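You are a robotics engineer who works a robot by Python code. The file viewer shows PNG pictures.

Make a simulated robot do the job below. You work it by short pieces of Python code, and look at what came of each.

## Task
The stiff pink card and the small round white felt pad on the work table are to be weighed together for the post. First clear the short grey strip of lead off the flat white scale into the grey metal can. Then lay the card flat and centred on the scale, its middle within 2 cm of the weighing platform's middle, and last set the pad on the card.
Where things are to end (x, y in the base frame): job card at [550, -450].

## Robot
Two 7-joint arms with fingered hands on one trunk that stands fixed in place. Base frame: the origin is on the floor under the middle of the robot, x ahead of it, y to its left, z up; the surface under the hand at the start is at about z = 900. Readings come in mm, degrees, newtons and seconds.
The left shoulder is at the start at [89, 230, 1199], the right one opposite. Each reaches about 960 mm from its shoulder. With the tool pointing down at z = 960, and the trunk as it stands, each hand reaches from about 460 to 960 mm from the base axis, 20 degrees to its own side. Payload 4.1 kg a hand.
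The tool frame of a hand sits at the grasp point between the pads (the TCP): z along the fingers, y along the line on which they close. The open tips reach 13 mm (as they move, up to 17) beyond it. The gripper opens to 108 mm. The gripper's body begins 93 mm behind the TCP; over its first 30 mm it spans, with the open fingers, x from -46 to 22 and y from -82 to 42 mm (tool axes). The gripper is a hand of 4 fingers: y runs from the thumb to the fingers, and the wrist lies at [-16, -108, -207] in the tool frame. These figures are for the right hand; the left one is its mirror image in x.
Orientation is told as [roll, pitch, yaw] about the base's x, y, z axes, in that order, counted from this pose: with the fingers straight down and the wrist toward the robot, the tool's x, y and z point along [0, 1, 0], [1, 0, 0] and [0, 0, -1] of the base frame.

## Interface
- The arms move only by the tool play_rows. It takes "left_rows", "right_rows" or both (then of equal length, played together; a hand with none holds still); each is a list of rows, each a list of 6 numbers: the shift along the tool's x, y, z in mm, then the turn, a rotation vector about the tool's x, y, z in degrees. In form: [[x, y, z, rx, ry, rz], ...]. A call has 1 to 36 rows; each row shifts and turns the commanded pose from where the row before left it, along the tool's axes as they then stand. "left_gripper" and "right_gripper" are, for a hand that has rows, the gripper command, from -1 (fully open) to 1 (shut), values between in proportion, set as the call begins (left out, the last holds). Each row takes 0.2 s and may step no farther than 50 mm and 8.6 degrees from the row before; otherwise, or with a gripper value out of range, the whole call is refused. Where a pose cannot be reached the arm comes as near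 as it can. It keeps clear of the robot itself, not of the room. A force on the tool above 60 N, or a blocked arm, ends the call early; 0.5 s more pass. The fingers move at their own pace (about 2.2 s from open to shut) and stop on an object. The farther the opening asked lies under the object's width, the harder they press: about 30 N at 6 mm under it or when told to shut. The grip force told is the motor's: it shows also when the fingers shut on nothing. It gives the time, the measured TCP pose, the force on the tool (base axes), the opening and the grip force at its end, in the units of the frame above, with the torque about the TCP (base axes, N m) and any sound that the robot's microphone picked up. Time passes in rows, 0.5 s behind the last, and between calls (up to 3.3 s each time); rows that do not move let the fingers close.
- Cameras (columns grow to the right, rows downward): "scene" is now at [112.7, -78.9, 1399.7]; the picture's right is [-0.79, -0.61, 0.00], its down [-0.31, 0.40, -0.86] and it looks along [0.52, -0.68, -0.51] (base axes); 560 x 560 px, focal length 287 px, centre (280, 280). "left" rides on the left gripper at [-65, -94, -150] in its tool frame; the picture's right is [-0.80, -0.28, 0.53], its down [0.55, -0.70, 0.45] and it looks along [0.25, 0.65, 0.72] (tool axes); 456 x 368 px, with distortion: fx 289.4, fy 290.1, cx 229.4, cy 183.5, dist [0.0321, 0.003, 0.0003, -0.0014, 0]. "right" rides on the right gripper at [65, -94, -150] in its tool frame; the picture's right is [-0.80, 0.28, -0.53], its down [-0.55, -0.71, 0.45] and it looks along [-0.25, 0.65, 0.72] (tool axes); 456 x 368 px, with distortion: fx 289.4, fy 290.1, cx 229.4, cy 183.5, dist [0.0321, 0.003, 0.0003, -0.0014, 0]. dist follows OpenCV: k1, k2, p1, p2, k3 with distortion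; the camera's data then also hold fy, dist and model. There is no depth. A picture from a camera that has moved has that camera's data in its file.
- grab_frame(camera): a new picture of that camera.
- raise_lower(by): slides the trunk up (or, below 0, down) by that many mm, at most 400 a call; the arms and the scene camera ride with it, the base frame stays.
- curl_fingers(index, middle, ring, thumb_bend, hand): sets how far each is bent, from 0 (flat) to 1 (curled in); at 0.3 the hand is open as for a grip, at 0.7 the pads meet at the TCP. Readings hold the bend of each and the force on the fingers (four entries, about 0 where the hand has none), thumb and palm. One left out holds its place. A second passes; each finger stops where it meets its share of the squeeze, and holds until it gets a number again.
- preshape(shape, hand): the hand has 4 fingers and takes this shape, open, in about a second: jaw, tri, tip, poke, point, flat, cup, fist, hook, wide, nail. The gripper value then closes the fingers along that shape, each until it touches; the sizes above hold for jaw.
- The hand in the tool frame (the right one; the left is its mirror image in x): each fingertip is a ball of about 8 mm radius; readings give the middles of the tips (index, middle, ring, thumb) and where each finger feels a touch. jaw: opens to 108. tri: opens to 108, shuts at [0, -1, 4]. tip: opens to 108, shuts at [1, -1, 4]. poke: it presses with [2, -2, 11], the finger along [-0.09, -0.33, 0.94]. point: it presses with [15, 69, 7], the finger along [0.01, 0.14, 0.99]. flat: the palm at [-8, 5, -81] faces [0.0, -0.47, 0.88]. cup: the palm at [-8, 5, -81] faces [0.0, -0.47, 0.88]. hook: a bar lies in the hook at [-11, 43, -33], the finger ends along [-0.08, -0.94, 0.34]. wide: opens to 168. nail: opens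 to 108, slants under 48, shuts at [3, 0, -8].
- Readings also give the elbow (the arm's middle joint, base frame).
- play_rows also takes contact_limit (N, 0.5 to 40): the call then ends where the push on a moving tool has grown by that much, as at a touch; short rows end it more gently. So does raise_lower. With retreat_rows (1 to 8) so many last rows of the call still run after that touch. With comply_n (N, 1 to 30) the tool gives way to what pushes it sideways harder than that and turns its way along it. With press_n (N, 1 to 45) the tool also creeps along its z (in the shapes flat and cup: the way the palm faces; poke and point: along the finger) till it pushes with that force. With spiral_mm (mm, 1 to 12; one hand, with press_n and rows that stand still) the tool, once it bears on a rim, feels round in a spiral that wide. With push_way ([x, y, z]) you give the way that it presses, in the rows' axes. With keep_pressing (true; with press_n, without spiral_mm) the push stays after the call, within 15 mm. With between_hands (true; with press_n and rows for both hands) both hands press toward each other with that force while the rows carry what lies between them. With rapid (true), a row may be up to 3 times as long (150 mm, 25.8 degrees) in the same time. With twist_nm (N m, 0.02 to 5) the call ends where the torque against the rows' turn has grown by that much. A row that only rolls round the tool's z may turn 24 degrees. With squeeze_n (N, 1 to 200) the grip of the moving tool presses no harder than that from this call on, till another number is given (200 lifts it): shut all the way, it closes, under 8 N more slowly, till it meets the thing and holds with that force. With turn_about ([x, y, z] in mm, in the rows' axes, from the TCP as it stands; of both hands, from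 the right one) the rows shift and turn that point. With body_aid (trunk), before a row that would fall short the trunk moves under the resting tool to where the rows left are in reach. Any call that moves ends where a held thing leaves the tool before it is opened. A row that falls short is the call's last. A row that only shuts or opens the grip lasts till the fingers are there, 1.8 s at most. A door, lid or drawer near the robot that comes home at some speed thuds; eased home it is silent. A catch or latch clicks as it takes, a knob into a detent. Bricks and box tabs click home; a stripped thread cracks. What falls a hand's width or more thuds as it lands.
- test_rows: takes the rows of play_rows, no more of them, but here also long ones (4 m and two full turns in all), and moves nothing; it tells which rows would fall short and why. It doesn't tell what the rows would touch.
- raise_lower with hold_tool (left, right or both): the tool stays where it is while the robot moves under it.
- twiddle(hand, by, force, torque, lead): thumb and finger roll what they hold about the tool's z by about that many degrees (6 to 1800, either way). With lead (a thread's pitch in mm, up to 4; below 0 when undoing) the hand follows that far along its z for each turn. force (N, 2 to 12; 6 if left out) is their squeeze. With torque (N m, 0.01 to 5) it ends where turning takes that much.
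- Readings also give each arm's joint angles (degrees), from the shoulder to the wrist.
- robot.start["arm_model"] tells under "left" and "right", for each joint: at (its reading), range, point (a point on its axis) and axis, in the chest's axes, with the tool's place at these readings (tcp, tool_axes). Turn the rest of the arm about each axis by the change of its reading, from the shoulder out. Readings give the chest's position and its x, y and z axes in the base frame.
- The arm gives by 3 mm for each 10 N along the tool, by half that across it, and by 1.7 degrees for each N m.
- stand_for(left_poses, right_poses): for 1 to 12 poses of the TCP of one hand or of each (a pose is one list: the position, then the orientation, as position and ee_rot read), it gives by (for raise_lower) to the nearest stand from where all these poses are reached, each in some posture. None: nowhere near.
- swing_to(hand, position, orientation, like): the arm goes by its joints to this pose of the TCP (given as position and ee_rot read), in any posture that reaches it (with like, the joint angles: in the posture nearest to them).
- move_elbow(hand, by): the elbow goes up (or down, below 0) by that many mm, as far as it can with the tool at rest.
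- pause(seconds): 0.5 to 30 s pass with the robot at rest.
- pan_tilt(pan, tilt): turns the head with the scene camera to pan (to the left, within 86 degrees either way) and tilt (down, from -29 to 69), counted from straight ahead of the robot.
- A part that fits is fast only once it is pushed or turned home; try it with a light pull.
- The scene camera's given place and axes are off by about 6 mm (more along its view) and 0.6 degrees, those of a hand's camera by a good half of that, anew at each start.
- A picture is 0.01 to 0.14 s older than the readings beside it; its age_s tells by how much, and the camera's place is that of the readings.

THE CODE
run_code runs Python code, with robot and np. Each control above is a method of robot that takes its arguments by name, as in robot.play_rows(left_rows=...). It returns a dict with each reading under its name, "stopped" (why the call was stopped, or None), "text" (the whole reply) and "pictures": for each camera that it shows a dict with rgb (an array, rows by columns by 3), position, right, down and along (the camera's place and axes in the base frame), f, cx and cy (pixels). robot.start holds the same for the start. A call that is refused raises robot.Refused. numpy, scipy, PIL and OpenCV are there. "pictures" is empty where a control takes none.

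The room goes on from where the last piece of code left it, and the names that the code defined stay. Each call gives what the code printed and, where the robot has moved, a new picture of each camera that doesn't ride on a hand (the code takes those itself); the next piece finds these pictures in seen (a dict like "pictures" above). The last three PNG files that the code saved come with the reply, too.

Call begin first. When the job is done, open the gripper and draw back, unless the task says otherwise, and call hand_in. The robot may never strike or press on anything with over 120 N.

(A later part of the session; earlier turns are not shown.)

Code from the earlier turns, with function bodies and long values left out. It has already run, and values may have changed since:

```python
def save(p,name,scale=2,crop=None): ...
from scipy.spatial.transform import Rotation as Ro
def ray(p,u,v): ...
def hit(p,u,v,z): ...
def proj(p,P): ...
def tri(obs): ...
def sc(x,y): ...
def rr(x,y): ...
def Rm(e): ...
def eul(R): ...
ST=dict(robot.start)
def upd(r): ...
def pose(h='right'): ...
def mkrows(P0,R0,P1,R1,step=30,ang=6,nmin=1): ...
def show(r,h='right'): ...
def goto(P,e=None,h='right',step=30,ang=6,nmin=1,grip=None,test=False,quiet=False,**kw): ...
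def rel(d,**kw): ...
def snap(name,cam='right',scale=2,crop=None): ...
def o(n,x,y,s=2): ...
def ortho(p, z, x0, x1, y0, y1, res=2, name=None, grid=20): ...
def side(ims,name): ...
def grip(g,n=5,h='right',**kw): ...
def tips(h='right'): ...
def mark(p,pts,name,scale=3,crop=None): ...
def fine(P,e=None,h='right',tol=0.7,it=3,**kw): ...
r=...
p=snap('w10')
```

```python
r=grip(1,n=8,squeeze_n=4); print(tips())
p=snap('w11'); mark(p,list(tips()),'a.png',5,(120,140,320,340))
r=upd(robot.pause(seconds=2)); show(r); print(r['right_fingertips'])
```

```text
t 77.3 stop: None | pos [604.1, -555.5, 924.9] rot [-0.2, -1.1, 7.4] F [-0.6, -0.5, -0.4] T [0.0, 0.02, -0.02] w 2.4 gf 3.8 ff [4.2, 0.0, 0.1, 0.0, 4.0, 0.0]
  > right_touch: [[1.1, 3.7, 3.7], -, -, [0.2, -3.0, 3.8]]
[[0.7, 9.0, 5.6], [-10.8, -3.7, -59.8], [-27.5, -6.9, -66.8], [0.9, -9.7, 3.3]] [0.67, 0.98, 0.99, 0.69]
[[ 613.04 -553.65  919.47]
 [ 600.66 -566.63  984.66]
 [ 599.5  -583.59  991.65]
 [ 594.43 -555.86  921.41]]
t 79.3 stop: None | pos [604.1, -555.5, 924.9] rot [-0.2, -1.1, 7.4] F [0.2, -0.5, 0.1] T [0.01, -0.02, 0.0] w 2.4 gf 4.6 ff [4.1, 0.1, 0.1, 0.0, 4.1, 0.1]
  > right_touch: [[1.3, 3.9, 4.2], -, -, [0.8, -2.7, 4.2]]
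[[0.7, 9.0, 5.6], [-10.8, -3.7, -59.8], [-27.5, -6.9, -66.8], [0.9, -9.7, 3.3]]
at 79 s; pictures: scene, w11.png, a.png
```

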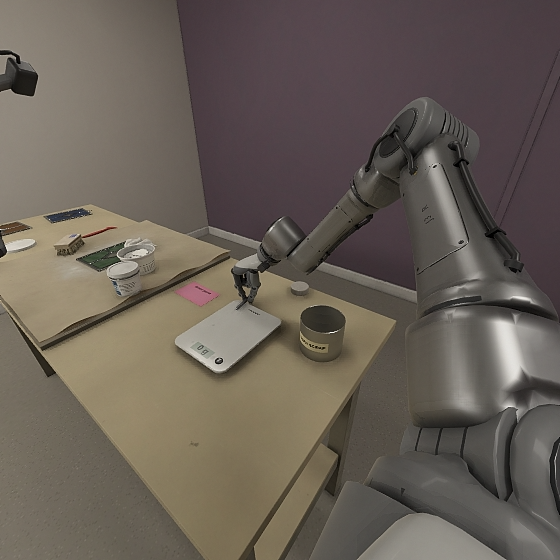

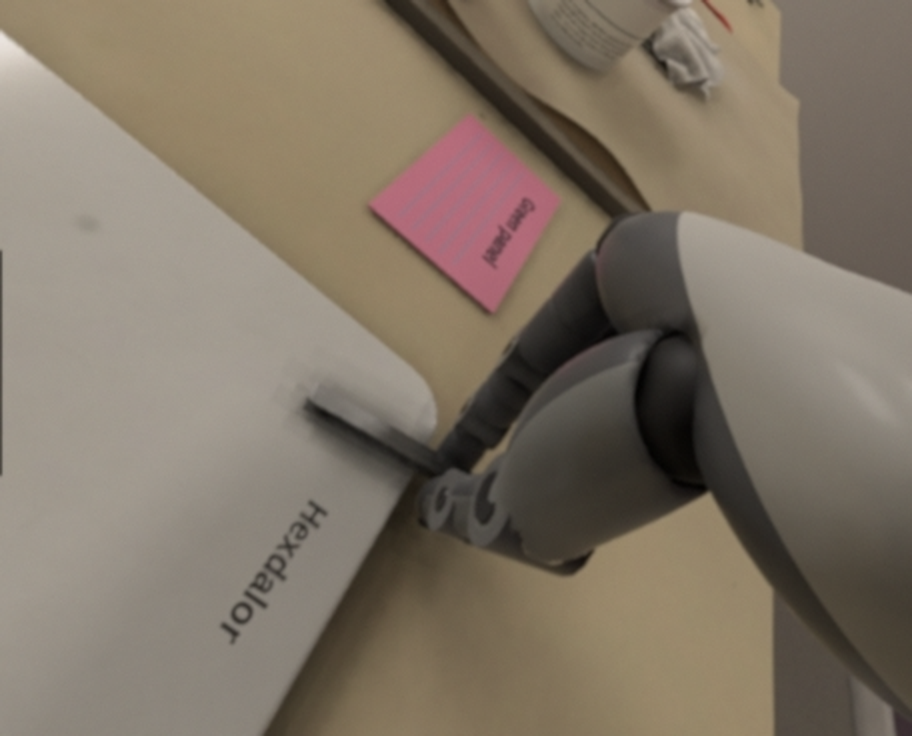

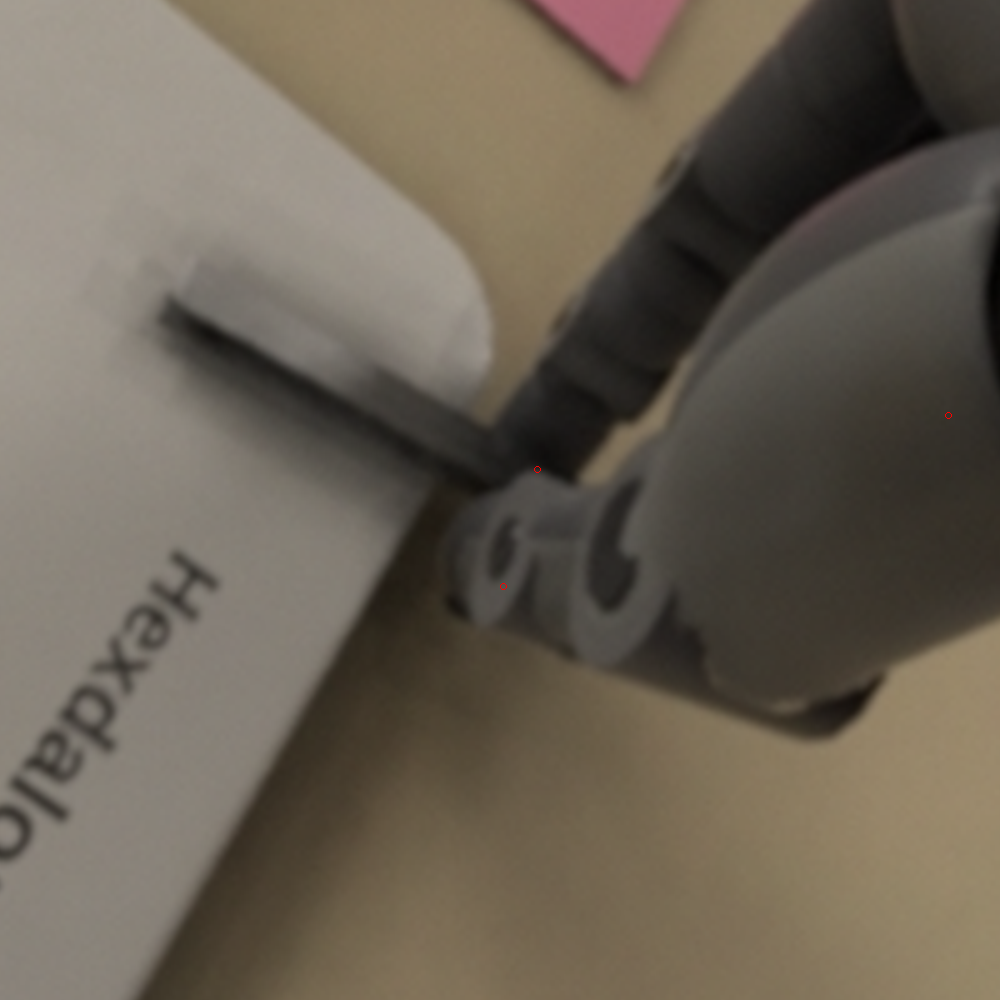

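```python
r=rel([0,0,15],step=5); print(r['right_fingertips'])
r=upd(robot.pause(seconds=1.5)); show(r)
p=snap('w12')
P,R=pose()
rows=mkrows(P,R,[P[0],P[1],1060],R)+mkrows(np.array([P[0],P[1],1060]),R,[356,-555,1060],Rm([0,0,0]))+mkrows(np.array([356,-555,1060.]),Rm([0,0,0]),[356,-550,970],Rm([0,0,0]))
print(robot.test_rows(right_rows=rows)['text'])
```

```text
t 80.3 stop: None | pos [605.3, -555.9, 939.5] rot [-0.3, -1.2, 7.4] F [0.1, -0.8, -0.1] T [-0.02, 0.0, 0.01] w 2.4 gf 4.3 ff [2.9, 0.0, 0.1, 0.0, 3.0, 0.0]
  > right_touch: [[0.8, 3.0, 4.0], -, -, [1.1, -4.0, 2.4]]
[[1.8, 8.9, 3.9], [-10.8, -3.7, -59.8], [-27.5, -6.9, -66.8], [0.9, -8.9, 2.6]]
t 81.8 stop: None | pos [604.9, -556.2, 939.1] rot [-0.2, -1.1, 7.4] F [-0.6, 0.2, -0.5] T [-0.02, -0.01, 0.0] w 1.7 gf 4.5 ff [3.5, 0.1, 0.0, 0.0, 3.6, 0.1]
  > right_touch: [[1.0, 2.5, 3.5], -, -, [0.6, -4.0, 2.6]]
every row is in reach
right fingertips at the last pose, as now bent (base frame): [[363.0, -547.0, 966.0], [351.0, -559.0, 1029.0], [349.0, -576.0, 1038.0], [347.0, -548.0, 967.0]]
at 82 s; pictures: scene, w12.png
```

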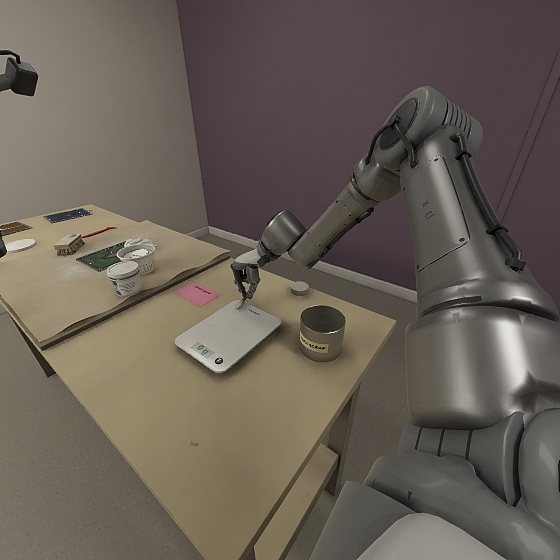

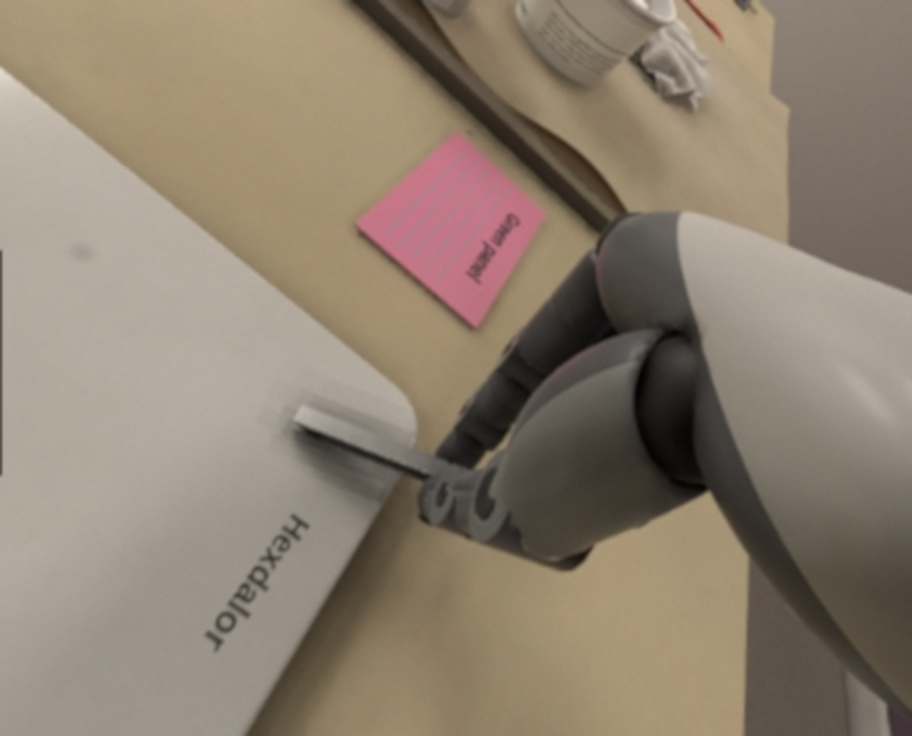

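```python
P,R=pose(); R1=Rm([0,0,0])
A=np.array([590,-555,1010.]);B=np.array([470,-552,1058.]);C=np.array([356,-548,1058.])
rows=mkrows(P,R,A,R,18)+mkrows(A,R,B,R1,26)+mkrows(B,R1,C,R1,24)
r=upd(robot.play_rows(right_rows=rows)); show(r); print(r['right_fingertips'])
p=snap('w13'); q=snap('s13','scene',6,(260,230,380,380))
```

```text
t 85.3 stop: None | pos [353.9, -545.4, 1056.3] rot [0.4, -0.5, 0.0] F [-0.3, -0.2, -0.4] T [-0.02, 0.02, -0.01] w 2.9 gf 3.8 ff [3.6, 0.0, 0.0, 0.1, 3.6, 0.0]
  > right_touch: [[1.4, 3.5, 3.7], -, -, [1.0, -3.0, 3.6]]
[[1.8, 8.9, 3.9], [-10.8, -3.7, -59.8], [-26.7, -6.1, -68.6], [0.8, -7.9, 3.3]]
at 85 s; pictures: scene, w13.png, s13.png
```

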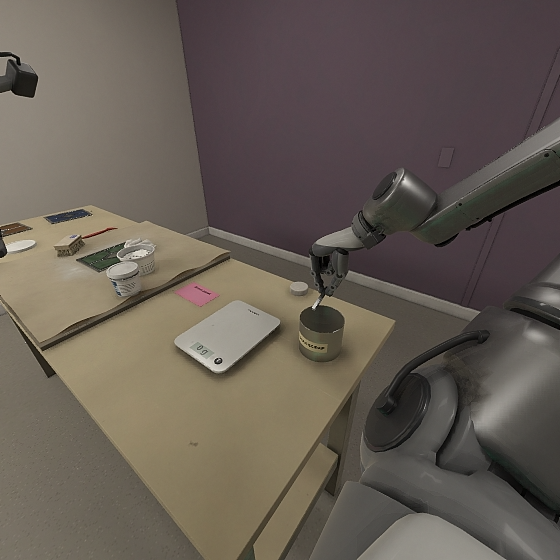

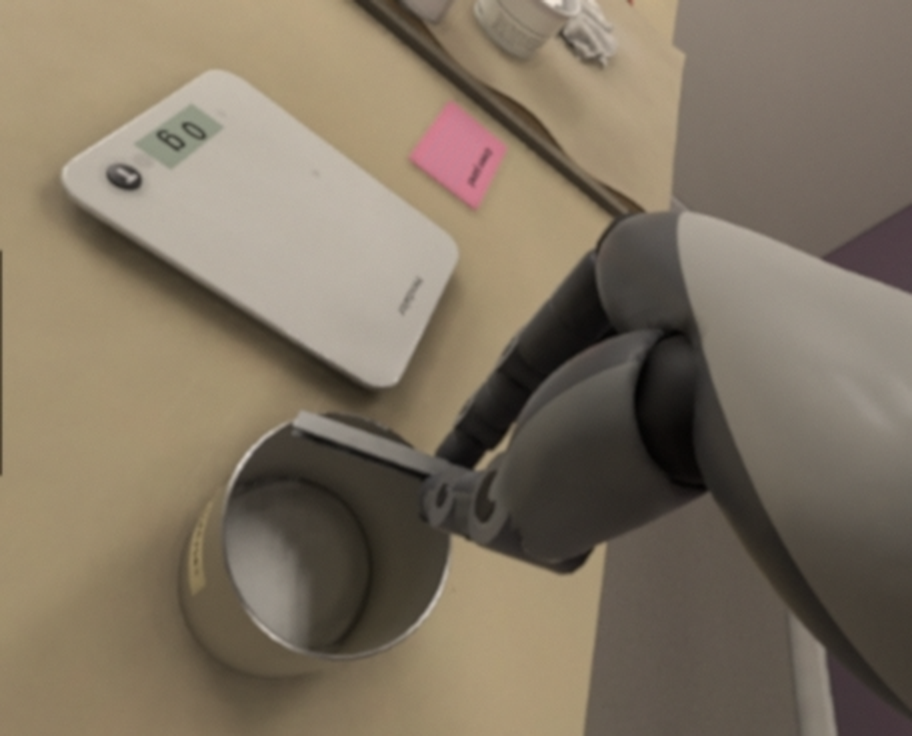

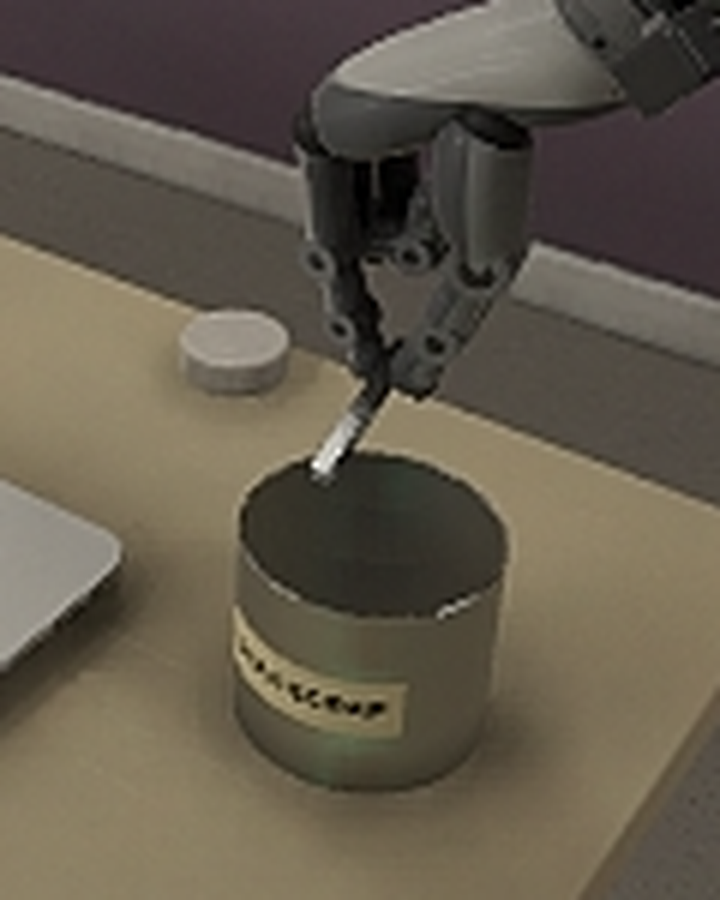

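```python
def circ(pts):
    pts=np.array(pts);A=np.c_[2*pts,np.ones(len(pts))];sol=np.linalg.lstsq(A,(pts**2).sum(1),rcond=None)[0];return sol[:2],np.sqrt(sol[2]+sol[:2]@sol[:2])
for z in (975,980,985,990,995):
    a=circ([hit(*o('v6',*q),z)[:2] for q in [(80,326),(160,350),(214,435),(180,518),(70,570),(2,559),(2,343)]])
    b=circ([hit(*o('w13',*q),z)[:2] for q in [(224,520),(240,466),(280,426),(448,555),(425,615),(340,658),(275,637),(238,590)]])
    print(z,a,b)
goto([355,-552,1020],[-25,0,0],test=True)
goto([355,-552,972],[-25,0,0],test=True)
```

```text
975 (array([ 356.42, -536.7 ]), np.float64(49.43657855992494)) (array([ 359.43, -537.99]), np.float64(49.748711222072025))
980 (array([ 356.53, -537.51]), np.float64(48.575614112688775)) (array([ 357.23, -536.72]), np.float64(48.66106996229693))
985 (array([ 356.65, -538.33]), np.float64(47.714649665460506)) (array([ 355.02, -535.45]), np.float64(47.573428702524104))
990 (array([ 356.76, -539.15]), np.float64(46.853685218230616)) (array([ 352.81, -534.19]), np.float64(46.485787442742435))
995 (array([ 356.88, -539.96]), np.float64(45.992720771003455)) (array([ 350.61, -532.92]), np.float64(45.3981461829718))
right hand would fall short: row 4, 5 (row 4: joint 2, 7 at its end (1 is at the shoulder); short by 6.0 mm and 4.0 degrees; another posture of the arm reaches the last pose; with body_aid the robot looks for a place from which the rows are in reach)
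right fingertips at the last pose, as now bent (base frame): [[363.0, -553.0, 1017.0], [352.0, -537.0, 1079.0], [350.0, -549.0, 1094.0], [347.0, -553.0, 1018.0]]
every row is in reach
right fingertips at the last pose, as now bent (base frame): [[363.0, -553.0, 969.0], [351.0, -537.0, 1031.0], [350.0, -549.0, 1046.0], [347.0, -553.0, 970.0]]
at 85 s; pictures: scene
```

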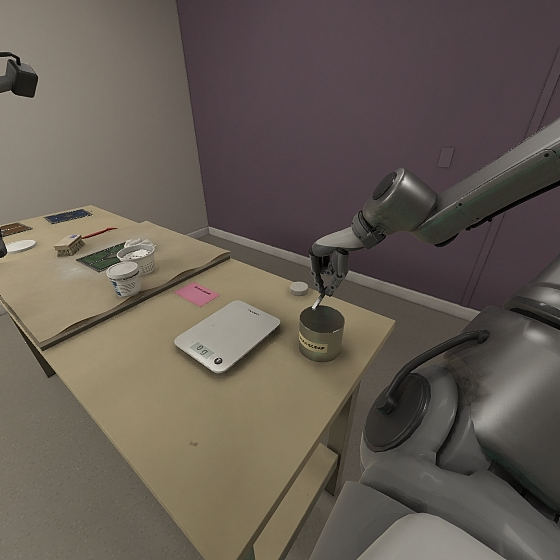

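```python
P,R=pose(); R1=Rm([-10,0,0]); R2=Rm([-20,0,0])
A=np.array([356,-556,1010.]);B=np.array([356,-553,962.])
t=robot.test_rows(right_rows=mkrows(P,R,A,R1,12)+mkrows(A,R1,B,R2,8)); print(t['text'])
if 'every row' in t['text']:
    goto(A,R1,step=12)
    p=snap('w14')
    r=goto(B,R2,step=8,contact_limit=2.5)
    p=snap('w15'); q=snap('s15','scene',6,(260,230,380,380))
```

```text
every row is in reach
right fingertips at the last pose, as now bent (base frame): [[364.0, -554.0, 959.0], [352.0, -543.0, 1022.0], [350.0, -556.0, 1036.0], [348.0, -554.0, 960.0]]
t 86.6 stop: None | pos [357.2, -555.7, 1010.5] rot [-10.0, 0.6, -0.2] F [-0.2, -0.7, -0.5] T [-0.01, -0.02, -0.01] w 1.8 gf 3.5 ff [3.7, 0.1, 0.1, 0.0, 3.6, 0.0]
  > right_touch: [[0.9, 3.0, 4.1], -, -, [1.2, -4.4, 3.0]]
t 89.1 stop: None | pos [356.0, -554.9, 963.4] rot [-20.0, 0.0, 0.0] F [-0.5, 1.1, -0.5] T [0.03, 0.0, -0.01] w 2.5 gf 3.7 ff [3.6, 0.0, 0.1, 0.0, 3.6, 0.1]
  > right_touch: [[1.3, 2.5, 4.1], -, -, [0.5, -4.7, 2.8]]
at 89 s; pictures: scene, w14.png, w15.png, s15.png
```

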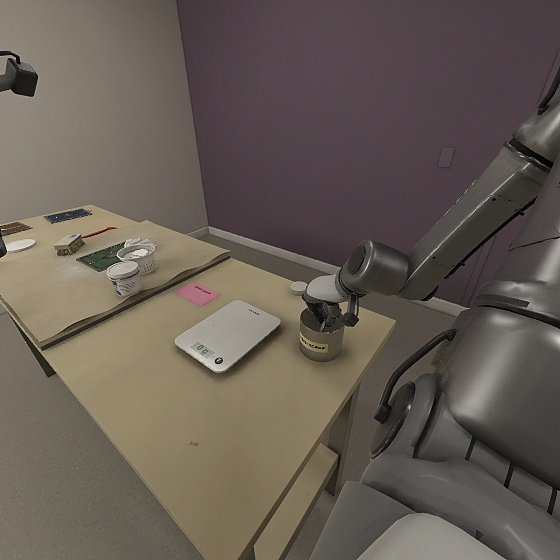

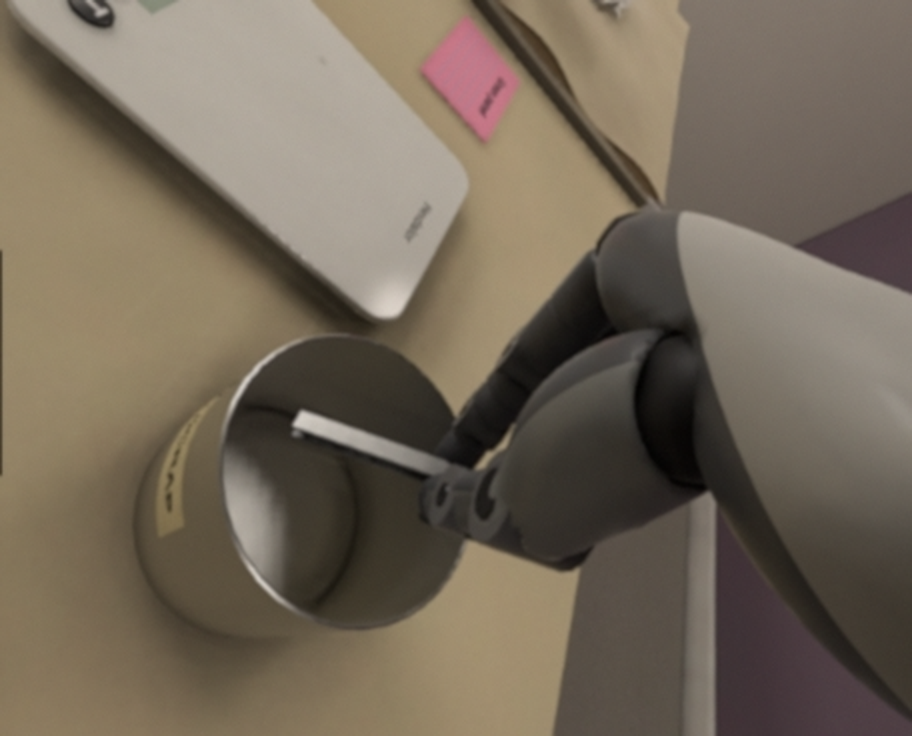

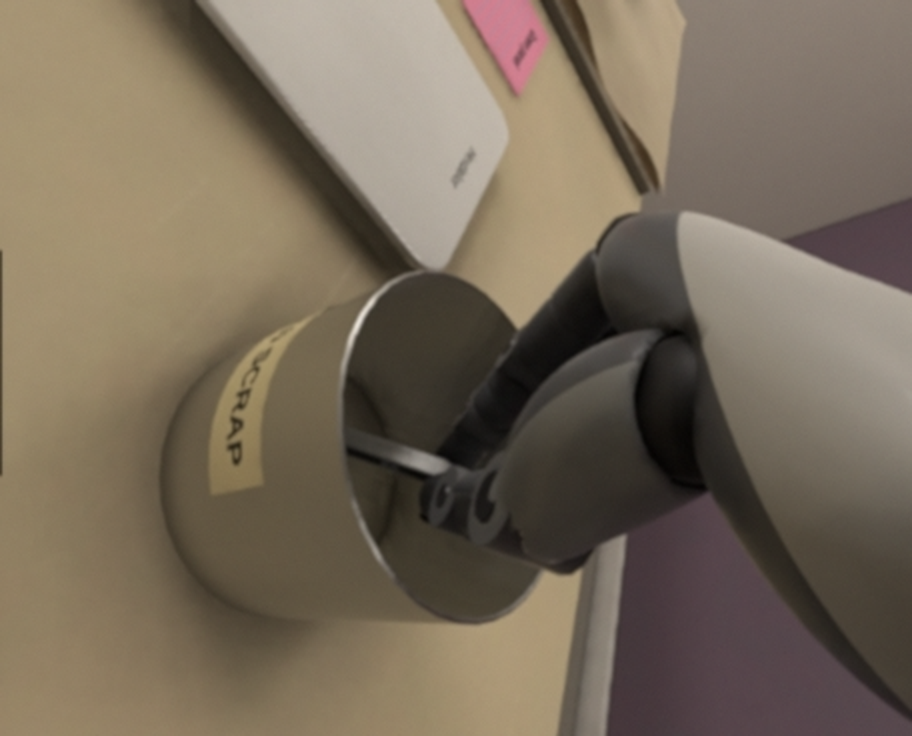

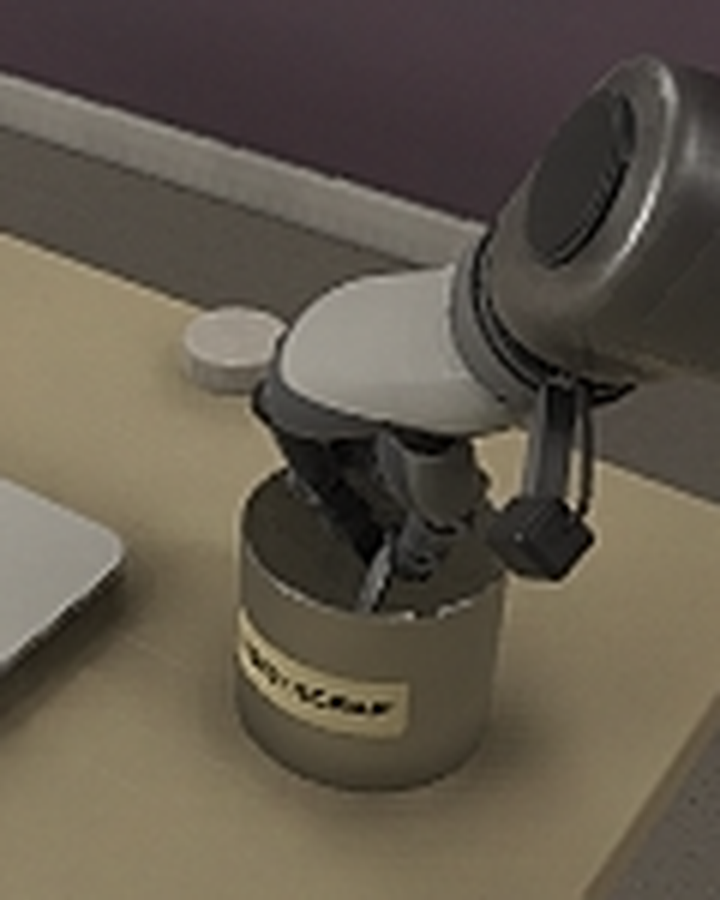

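```python
r=goto([357,-553,954],[-20,0,0],step=4,contact_limit=2)
r=grip(0.74,n=5)
goto([356,-553,1000],[-12,0,0],step=10)
goto([370,-580,1060],[0,10,0],step=20)
p=snap('w16')
```

```text
t 90.2 stop: None | pos [356.2, -553.0, 953.2] rot [-20.2, -0.3, 0.0] F [-1.2, -0.6, 0.0] T [0.01, -0.01, 0.03] w 1.3 gf 3.5 ff [3.6, 0.0, 0.1, 0.1, 3.5, 0.1]
  > right_touch: [[0.9, 2.9, 4.2], -, -, [1.6, -5.0, 4.3]]
t 92.3 stop: None | pos [356.7, -553.3, 953.2] rot [-20.2, -0.3, 0.0] F [-0.3, 0.1, 0.2] T [0.03, 0.02, -0.01] w 12.4 gf 0.1 ff [0.1, 0.0, 0.1, 0.1, 0.1, 0.0]
[[2.0, 14.9, 4.3], [-10.0, -4.8, -50.5], [-26.5, -7.3, -61.1], [-0.5, -14.6, 2.5]] [0.63, 0.93, 0.95, 0.65]
t 93.8 stop: None | pos [355.8, -552.1, 999.9] rot [-12.1, 0.4, 0.0] F [0.0, 0.4, 0.4] T [-0.01, 0.0, 0.0] w 12.4 gf 0.1 ff [0.0, 0.0, 0.1, 0.1, 0.0, 0.0]
t 95.1 stop: None | pos [370.2, -578.1, 1059.6] rot [0.1, 10.0, 0.2] F [-0.2, -0.7, 1.1] T [0.05, 0.0, 0.01] w 12.4 gf 0.0 ff [0.0, 0.0, 0.1, 0.1, 0.0, 0.0]
at 95 s; pictures: scene, w16.png
```

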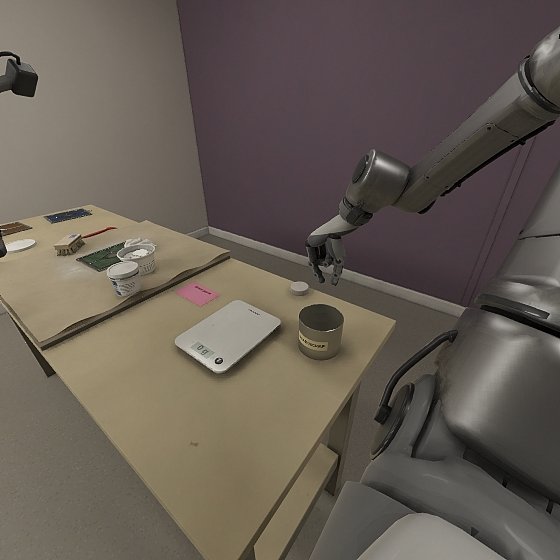

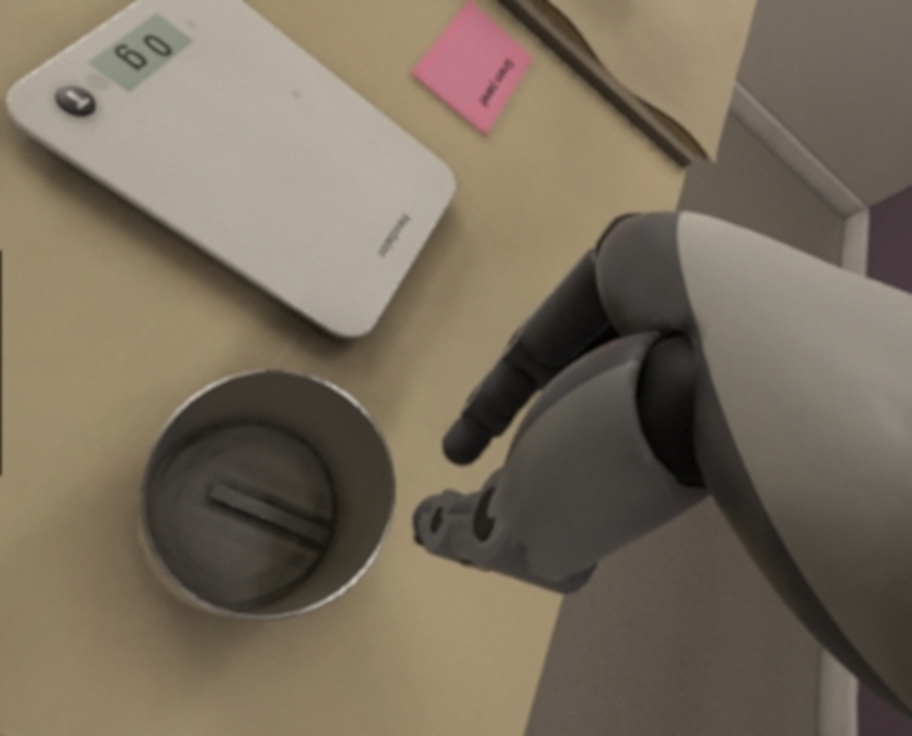

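```python
from scipy.optimize import least_squares
AM=robot.start['arm_model']
def fk(h,q,chest=None):
    m=AM[h]; R=np.eye(3);t=np.zeros(3);pts=[]
    for i in range(7):
        p=np.array(m['point'][i]);a=np.array(m['axis'][i]);a=a/np.linalg.norm(a)
        pts.append(R@p+t)
        Ri=Ro.from_rotvec(a*np.radians(q[i]-m['at'][i])).as_matrix()
        t=t+R@(p-Ri@p);R=R@Ri
    C=np.array(ST['chest position'] if chest is None else chest);CA=np.array(ST['chest axes']).T
    return C+CA@(R@np.array(m['tcp'])+t),CA@R@np.array(m['tool_axes']).T,[C+CA@x for x in pts]
P,R,pts=fk('right',ST['right_joint angles']);print(P,eul(R),ST['right_position'],ST['right_ee_rot'],pts[3],ST['right_elbow'])
def ik(h,P,R,q0,w=0.02,chest=None):
    rg=np.array(AM[h]['range'],float);mid=rg.mean(1);half=(rg[:,1]-rg[:,0])/2
    def f(q):
        p,r,_=fk(h,q,chest);return np.r_[p-P,np.degrees(Ro.from_matrix(r.T@R).as_rotvec())*3,w*100*((q-mid)/half)**3]
    s=least_squares(f,np.clip(q0,rg[:,0]+1,rg[:,1]-1),bounds=(rg[:,0],rg[:,1]),max_nfev=80)
    return s.x,np.linalg.norm(s.fun[:6]),np.min(np.minimum(s.x-rg[:,0],rg[:,1]-s.x))
def Rup(phi,th):
    f,t=np.radians([phi,th]);z=np.array([np.cos(f)*np.cos(t),np.sin(f)*np.cos(t),-np.sin(t)]);y=np.array([-np.cos(f)*np.sin(t),-np.sin(f)*np.sin(t),-np.cos(t)])
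    return np.c_[np.cross(y,z),y,z]
rng=np.random.default_rng(0)
def sols(h,P,R,n=12):
    rg=np.array(AM[h]['range'],float);out=[]
    for i in range(n):
        q,e,m=ik(h,np.array(P,float),R,rng.uniform(rg[:,0],rg[:,1]))
        if e<2 and not any(np.abs(q-x[0]).max()<15 for x in out): out.append((q,e,m))
    return out
for P,R in [([650,-112,900],Rup(-90,0)),([551,-425,950],Rup(-90,32))]:
    print(P,eul(R))
    for q,e,m in sols('left',P,R): print('  ',q.round(0),round(m),fk('left',q)[2][3].round(0))
```

```text
[ 367.21 -575.63 1062.34] [0.05 9.75 0.2 ] [370.2, -578.1, 1059.6] [0.1, 10.0, 0.2] [  38.1  -475.84 1469.02] [35.6, -471.4, 1468.5]
solution.py:74: UserWarning: Gimbal lock detected. Setting third angle to zero since it is not possible to uniquely determine all angles.
[650, -112, 900] [-90.  90.   0.]
   [ 60.  31. -66.  70. -64.  47. -65.] 54 [ 422.  351. 1026.]
   [  45.   15.  -27.   68. -101.   73.  -61.] 38 [375. 286. 926.]
   [ 71.  37. -78.  93. 109. -32. 141.] 31 [ 444.  365. 1104.]
   [ 105.   22. -132.   72. -139.  -35.   63.] 15 [ 467.  219. 1270.]
[551, -425, 950] [ 0. 58. 90.]
   [ 88. -16. -59.  53.  74. -76. 172.] 0 [ 396.    7. 1126.]
   [102. -15. -94.  27. -55.  62. -35.] 8 [ 392.   -8. 1184.]
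   [107. -12. -88.  53. 112. -56. 171.] 1 [ 397.   -0. 1222.]
at 95 s; pictures: none, as the robot has not moved
```

```python
import warnings; warnings.filterwarnings('ignore')
def Rx(a): return Ro.from_euler('x',a,degrees=True).as_matrix()
def Rz(a): return Ro.from_euler('z',a,degrees=True).as_matrix()
q0=np.array([60,31,-66,70,-64,47,-65.])
for phi in (-90,-75,-60):
    q,e,m=ik('left',np.array([773,-112,900.]),Rup(phi,0),q0); print(phi,'pick',q.round(0),round(e,1),round(m))
    for P,th in (([600,-200,1000],20),([551,-445,960],43),([551,-425,930],43)):
        R=Rx(th)@Rup(phi,0); q,e,m=ik('left',np.array(P,float),R,q); print('    ',P,q.round(0),round(e,1),round(m),fk('left',q)[2][3].round(0),R[:,2])
goto([560,-540,1080],[0,0,0])
r=upd(robot.preshape(shape='flat',hand='right')); show(r); print(r['right_fingertips'],r['right_bend'])
p=snap('x1'); q=snap('sx1','scene',5,(170,170,330,330))
```

```text
-90 pick [ 73.  17. -85.  28. -29.  59. -93.] 0.0 26
     [600, -200, 1000] [ 87.  27. -77.  76. -73.  56. -30.] 0.0 50 [ 474.  271. 1182.] [ 0.   -0.94 -0.34]
     [551, -445, 960] [ 114.  -23. -136.   19.   -8.   65.  -42.] 18.9 0 [ 353.  -50. 1208.] [ 0.   -0.73 -0.68]
     [551, -425, 930] [ 110.  -23. -134.   19.  -13.   66.  -42.] 10.1 0 [ 359.  -45. 1191.] [ 0.   -0.73 -0.68]
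-75 pick [ 65.  23. -66.  48. -61.  43. -65.] 0.0 46
     [600, -200, 1000] [ 90.  28. -80.  85. -90.  50.  -1.] 0.0 51 [ 474.  271. 1209.] [ 0.26 -0.91 -0.33]
     [551, -445, 960] [ 114.  -23. -113.   21.  -45.   63.  -20.] 10.1 0 [ 345.  -57. 1213.] [ 0.26 -0.71 -0.66]
     [551, -425, 930] [ 109.  -23. -106.   21.  -57.   65.  -18.] 1.1 0 [ 351.  -52. 1193.] [ 0.26 -0.71 -0.66]
-60 pick [ 67.  27. -72.  60. -79.  28. -32.] 0.0 50
     [600, -200, 1000] [  97.   26.  -85.   91. -107.   50.   30.] 0.0 49 [ 471.  244. 1249.] [ 0.5  -0.81 -0.3 ]
     [551, -445, 960] [112. -23. -94.  27. -80.  64.   4.] 12.7 0 [ 343.  -59. 1214.] [ 0.5  -0.63 -0.59]
     [551, -425, 930] [108. -23. -91.  29. -88.  66.   6.] 4.2 0 [ 350.  -53. 1194.] [ 0.5  -0.63 -0.59]
t 97.1 stop: None | pos [556.1, -543.1, 1084.2] rot [-0.1, -0.3, -0.6] F [0.8, 0.5, 0.6] T [0.0, -0.02, 0.0] w 12.4 gf 0.0 ff [0.1, 0.1, 0.0, 0.0, 0.0, 0.1]
t 98.0 stop: None | pos [556.8, -543.8, 1083.0] rot [-0.1, -0.3, -0.5] F [0.5, -0.5, 0.1] T [0.02, -0.04, -0.03] w 104.0 gf 0.1 ff [0.0, 0.0, 0.0, 0.0, 0.0, 0.0]
[[11.3, 102.5, -23.5], [-12.4, 112.3, -17.4], [-36.4, 100.9, -21.0], [14.3, 51.1, -26.8]] [0.02, 0.02, 0.04, 0.74]
at 98 s; pictures: scene, x1.png, sx1.png
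```

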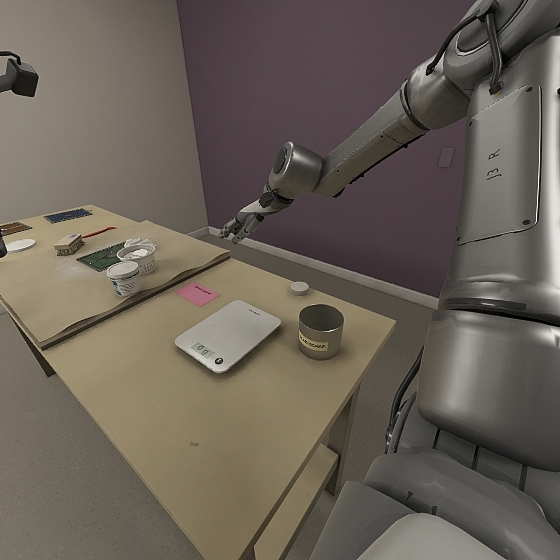

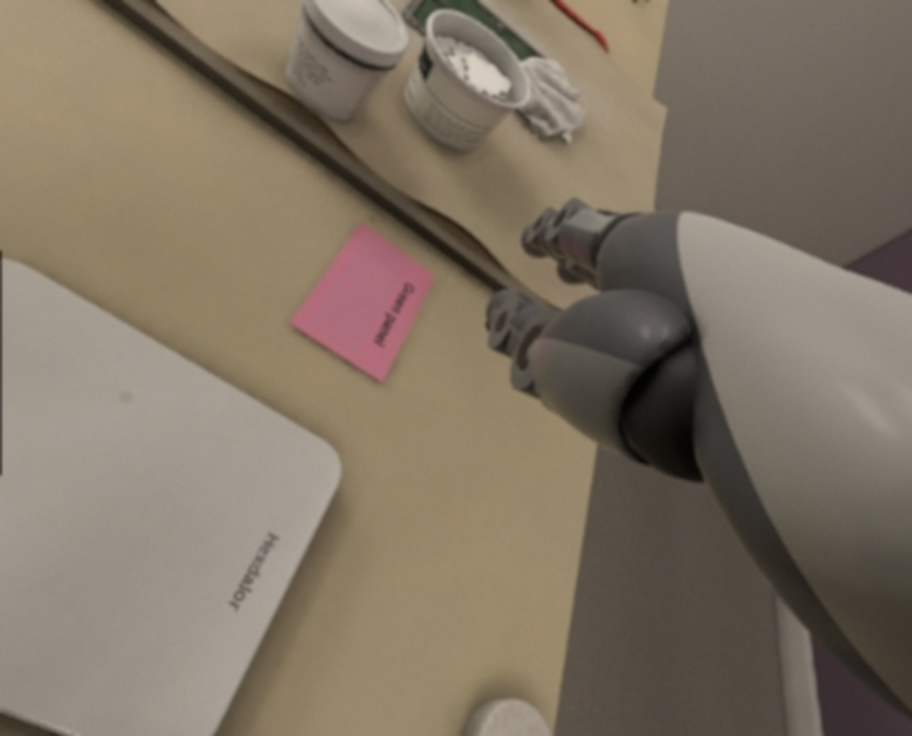

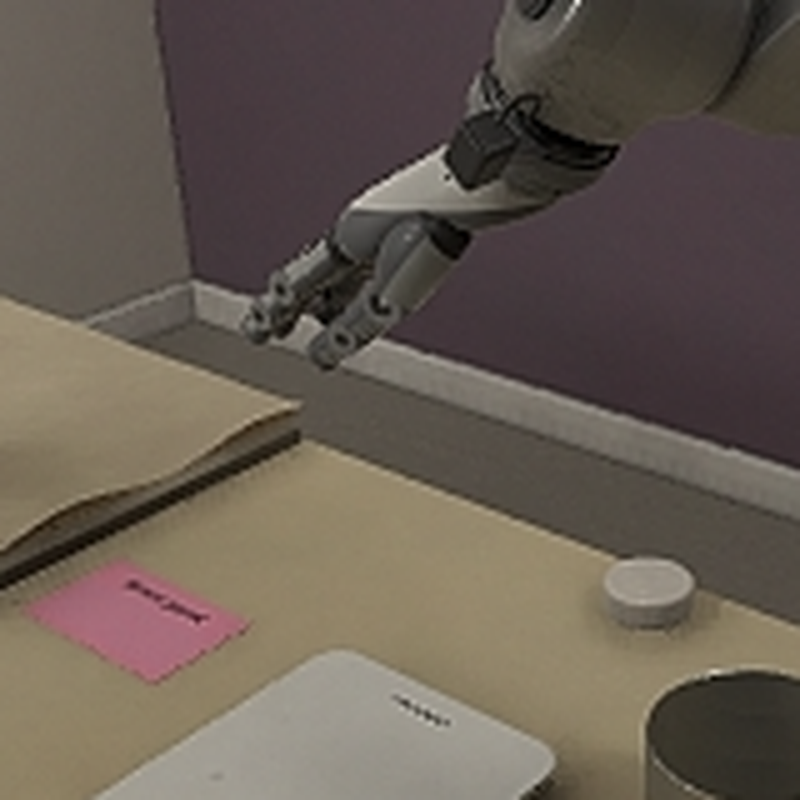

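```python
r=upd(robot.pause(seconds=1)); print(r['right_fingertips'],r['right_bend'])
for a in (dict(index=0.17,middle=0.17,ring=0.17,thumb_bend=1.0),dict(thumb_bend=0.0)):
    r=upd(robot.curl_fingers(hand='right',**a)); r=upd(robot.pause(seconds=1.5)); print(a,r['right_fingertips'],r['right_bend'],r['right_shape'])
print(ST['right_joint angles'])
for phi in (-60,-45):
  for P in ([700,-105,900],[773,-105,900]):
    print(phi,P)
    for q,e,m in sols('right',P,Rup(phi,0),14):
        print('  ',q.round(0),round(m),fk('right',q)[2][3].round(0),end=' -> ')
        for a in np.linspace(0,1,7)[1:]:
            q,e,m=ik('right',np.array(P)*(1-a)+a*np.array([520,-447,980]),Rup(phi*(1-a),55*a),q)
        q,e,m=ik('right',np.array([490,-447,940.]),Rup(0,65),q)
        print(q.round(0),round(e,1),round(m))
```

```text
[[12.9, 104.1, -27.0], [-12.5, 115.4, -21.2], [-35.8, 106.3, -26.1], [13.9, 53.5, -30.8]] [0.0, 0.0, 0.0, 0.71]
{'index': 0.17, 'middle': 0.17, 'ring': 0.17, 'thumb_bend': 1.0} [[12.1, 96.5, -18.9], [-9.7, 95.4, -3.6], [-31.7, 96.6, -15.7], [12.9, 46.1, -31.7]] [0.07, 0.12, 0.05, 0.87] fingers
{'thumb_bend': 0.0} [[11.1, 89.1, -12.2], [-10.3, 85.5, -1.0], [-31.7, 96.6, -15.7], [1.5, -0.5, 3.2]] [0.12, 0.17, 0.05, 0.78] fingers
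[-15.2, 139.5, -22.2, 99.5, -6.7, 20.6, 138.3]
-60 [700, -105, 900]
   [  96.   10. -112.   55. -108.   90.  128.] 25 [ 468. -150. 1197.] -> [ 76.  92. -87. 101. -75.  84.  22.] 0.0 31
   [  96.   13. -116.   80.   73.  -92.  -30.] 23 [ 471. -169. 1197.] -> [  73.   93.  -79.  124.  104.  -84. -136.] 0.0 20
   [ 45. -15.  -7.  77. 122. 105.  63.] 8 [334. -98. 916.] -> [110.  -1. 123. 123.  73.  74. -94.] 0.0 21
-60 [773, -105, 900]
   [ 62. -14. -18.  32. -36. -94. -84.] 9 [389. -76. 999.] -> [  73.   93.  -79.  124.  104.  -84. -136.] 0.0 20
   [103. -23. 141.  42.   9.  56.  92.] 0 [ 395.    4. 1168.] -> [110.  -1. 123. 123.  73.  74. -94.] 0.0 21
   [  86.    7. -106.   55.   61.  -93.  -48.] 22 [ 463. -152. 1128.] -> [  73.   93.  -79.  124.  104.  -84. -136.] 0.0 20
   [ 59. -13.   3.  53. 125.  96.  72.] 10 [389. -92. 986.] -> [110.  -1. 123. 123.  73.  74. -94.] 0.0 21
   [ 63.  -8. -39.  37. -15. -99. -79.] 15 [ 403. -104. 1001.] -> [  73.   93.  -79.  124.  104.  -84. -136.] 0.0 20
   [  90.    3. -105.   29. -115.   86.  110.] 26 [ 456. -117. 1147.] -> [ 76.  92. -87. 101. -75.  84.  22.] 0.0 31
-45 [700, -105, 900]
   [ 36. -12. -12.  91. 130.  99.  51.] 11 [ 304. -127.  878.] -> [110.  -1. 123. 123.  73.  74. -94.] 0.0 21
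   [  40.   -6.  -35.   75.  -34. -104. -101.] 11 [ 328. -151.  889.] -> [  73.   93.  -79.  124.  104.  -84. -136.] 0.0 20
   [  98.   16. -111.   72. -117.   85.  128.] 30 [ 473. -186. 1220.] -> [ 76.  92. -87. 101. -75.  84.  22.] 0.0 31
-45 [773, -105, 900]
   [  94.   13. -108.   53. -119.   79.  115.] 36 [ 472. -172. 1189.] -> [ 76.  92. -87. 101. -75.  84.  22.] 0.0 31
   [ 47. -11.  -5.  73. 133.  92.  56.] 12 [ 356. -123.  926.] -> [110.  -1. 123. 123.  73.  74. -94.] 0.0 21
   [  61.    9.  -63.   65.    6. -102.  -77.] 13 [ 423. -209.  991.] -> [  73.   93.  -79.  124.  104.  -84. -136.] 0.0 20
   [  86.   17. -106.   75.   51.  -89.  -48.] 26 [ 474. -214. 1148.] -> [  73.   93.  -79.  124.  104.  -84. -136.] 0.0 20
at 105 s; pictures: scene
```

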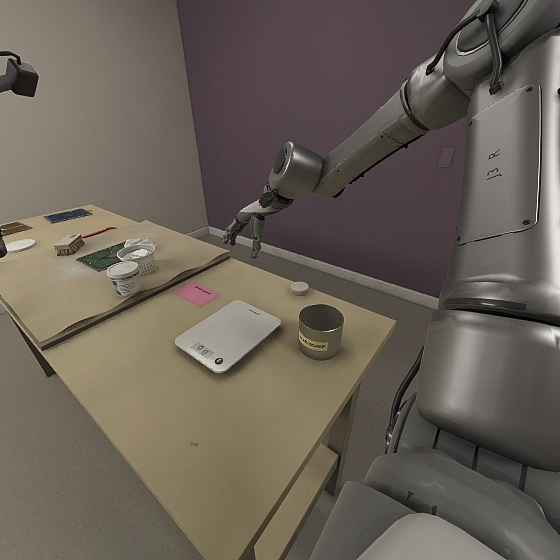

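```python
r=upd(robot.pause(seconds=3)); print(r['right_fingertips'],r['right_bend'],r['right_finger forces'])
r=upd(robot.preshape(shape='jaw',hand='right')); r=upd(robot.pause(seconds=2)); print(r['right_fingertips'],r['right_bend'])
r=upd(robot.curl_fingers(hand='right',thumb_bend=0.0)); r=upd(robot.pause(seconds=2)); print(r['right_fingertips'],r['right_bend'])
r=upd(robot.curl_fingers(hand='right',index=0.18,middle=0.18,ring=0.18)); r=upd(robot.pause(seconds=2)); print(r['right_fingertips'],r['right_bend'])
q=snap('sx1','scene',5,(170,170,330,330))
```

```text
[[9.8, 81.9, -6.2], [-10.3, 85.5, -1.0], [-31.7, 96.6, -15.7], [-9.3, -70.0, -2.3]] [0.17, 0.17, 0.05, 0.0] [0.0, 0.1, 0.1, 0.1, 0.1, 0.0]
[[9.1, 61.3, 3.8], [-9.2, 61.8, 4.7], [-28.3, 62.4, 0.9], [-7.2, -60.8, 2.2]] [0.3, 0.3, 0.3, 0.33]
[[9.1, 61.3, 3.8], [-9.2, 61.8, 4.7], [-28.3, 62.4, 0.9], [-9.1, -72.9, -2.0]] [0.3, 0.3, 0.3, 0.27]
[[8.6, 70.6, 0.0], [-9.9, 83.7, 0.0], [-30.3, 78.9, -6.2], [-9.8, -81.4, -8.3]] [0.24, 0.18, 0.2, 0.01]
at 117 s; pictures: scene, sx1.png
```

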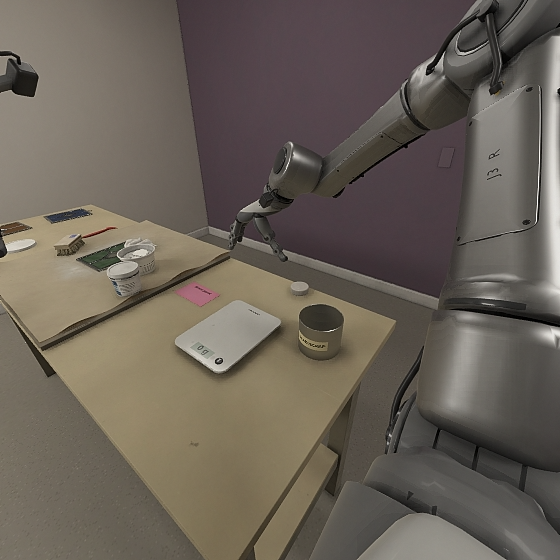

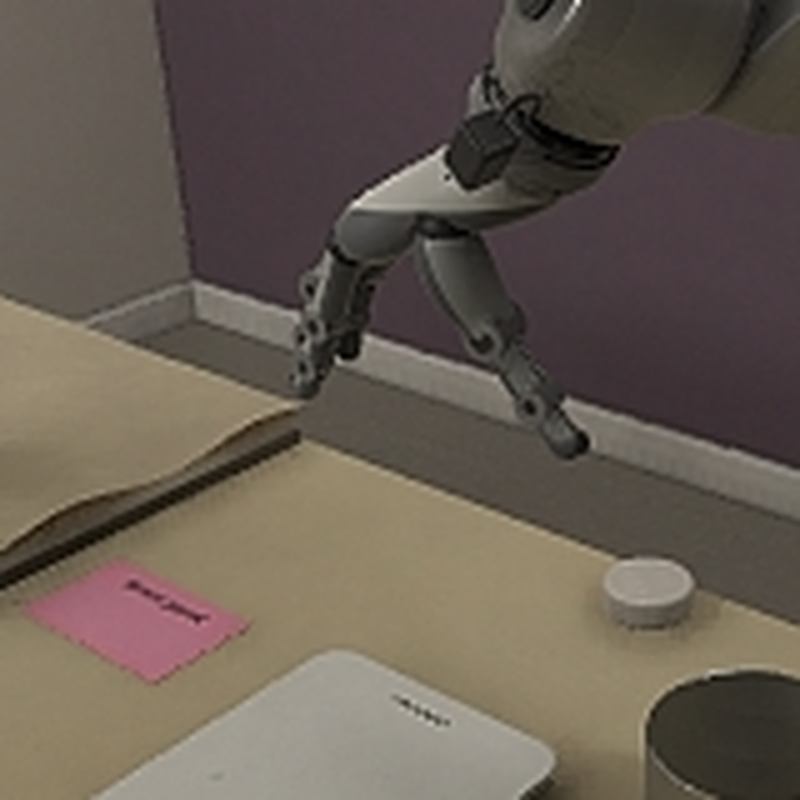

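```python
goto([560,400,1200],[0,0,20],h='left',test=True)
goto([560,400,1200],[0,0,20],h='left')
r=upd(robot.curl_fingers(hand='right',index=0.17,middle=0.02,ring=0.2,thumb_bend=1.0))
for i in range(3):
    r=upd(robot.pause(seconds=4)); print(r['right_fingertips'],r['right_bend'],r['right_finger forces'])
q=snap('sx1','scene',5,(170,170,330,330))
```

```text
every row is in reach
left fingertips at the last pose, as now bent (base frame): [[618.0, 414.0, 1196.0], [611.0, 432.0, 1196.0], [606.0, 449.0, 1200.0], [498.0, 387.0, 1198.0]]
t 121.5 stop: None | pos [556.9, 401.4, 1203.7] rot [-0.1, -0.2, 19.9] F [0.8, 0.7, 1.6] T [0.04, -0.02, -0.01] w 107.7 gf 0.1 ff [0.1, 0.1, 0.1, 0.0, 0.1, 0.0]
[[8.6, 70.6, 0.0], [-11.6, 101.2, -10.8], [-30.8, 77.4, -4.6], [7.9, 23.9, -14.4]] [0.24, 0.09, 0.2, 0.94] [0.0, 0.1, 0.0, 0.1, 0.1, 0.0]
[[8.6, 70.6, 0.0], [-11.6, 101.2, -10.8], [-30.8, 77.4, -4.6], [9.9, 33.5, -25.3]] [0.24, 0.09, 0.2, 1.0] [0.2, 0.0, 0.0, 0.0, 0.0, 0.0]
[[9.2, 72.5, -0.7], [-11.6, 101.2, -10.8], [-30.8, 77.4, -4.6], [11.7, 37.9, -35.5]] [0.23, 0.09, 0.2, 1.0] [0.0, 0.0, 0.0, 0.0, 0.1, 0.0]
at 136 s; pictures: scene, sx1.png
```

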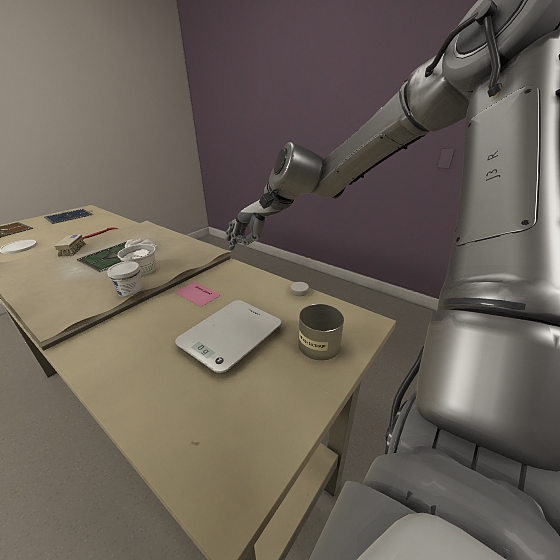

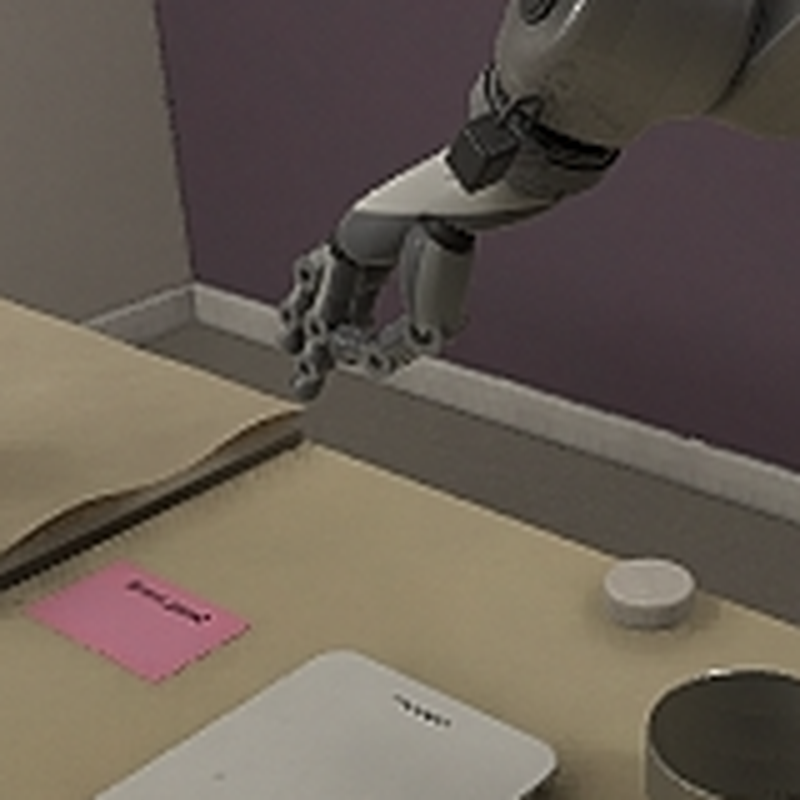

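```python
r=upd(robot.play_rows(right_rows=[[0]*6]*2,squeeze_n=200))
r=upd(robot.curl_fingers(hand='right',index=0.17,middle=0.02,ring=0.2,thumb_bend=1.0))
for i in range(2):
    r=upd(robot.pause(seconds=3)); print(r['right_fingertips'],r['right_bend'],r['right_finger forces'],r['right_shape'])
q=snap('sx1','scene',5,(170,170,330,330)); p=snap('x2')
```

```text
[[9.9, 82.1, -5.7], [-10.7, 110.9, -17.6], [-30.8, 77.4, -4.6], [12.4, 39.2, -36.7]] [0.17, 0.02, 0.2, 1.0] [0.0, 0.0, 0.1, 0.0, 0.0, 0.0] fingers
[[9.9, 82.1, -5.7], [-10.7, 110.9, -17.6], [-30.8, 77.4, -4.6], [12.4, 39.2, -36.7]] [0.17, 0.02, 0.2, 1.0] [0.0, 0.1, 0.0, 0.1, 0.0, 0.1] fingers
at 143 s; pictures: scene, sx1.png, x2.png
```

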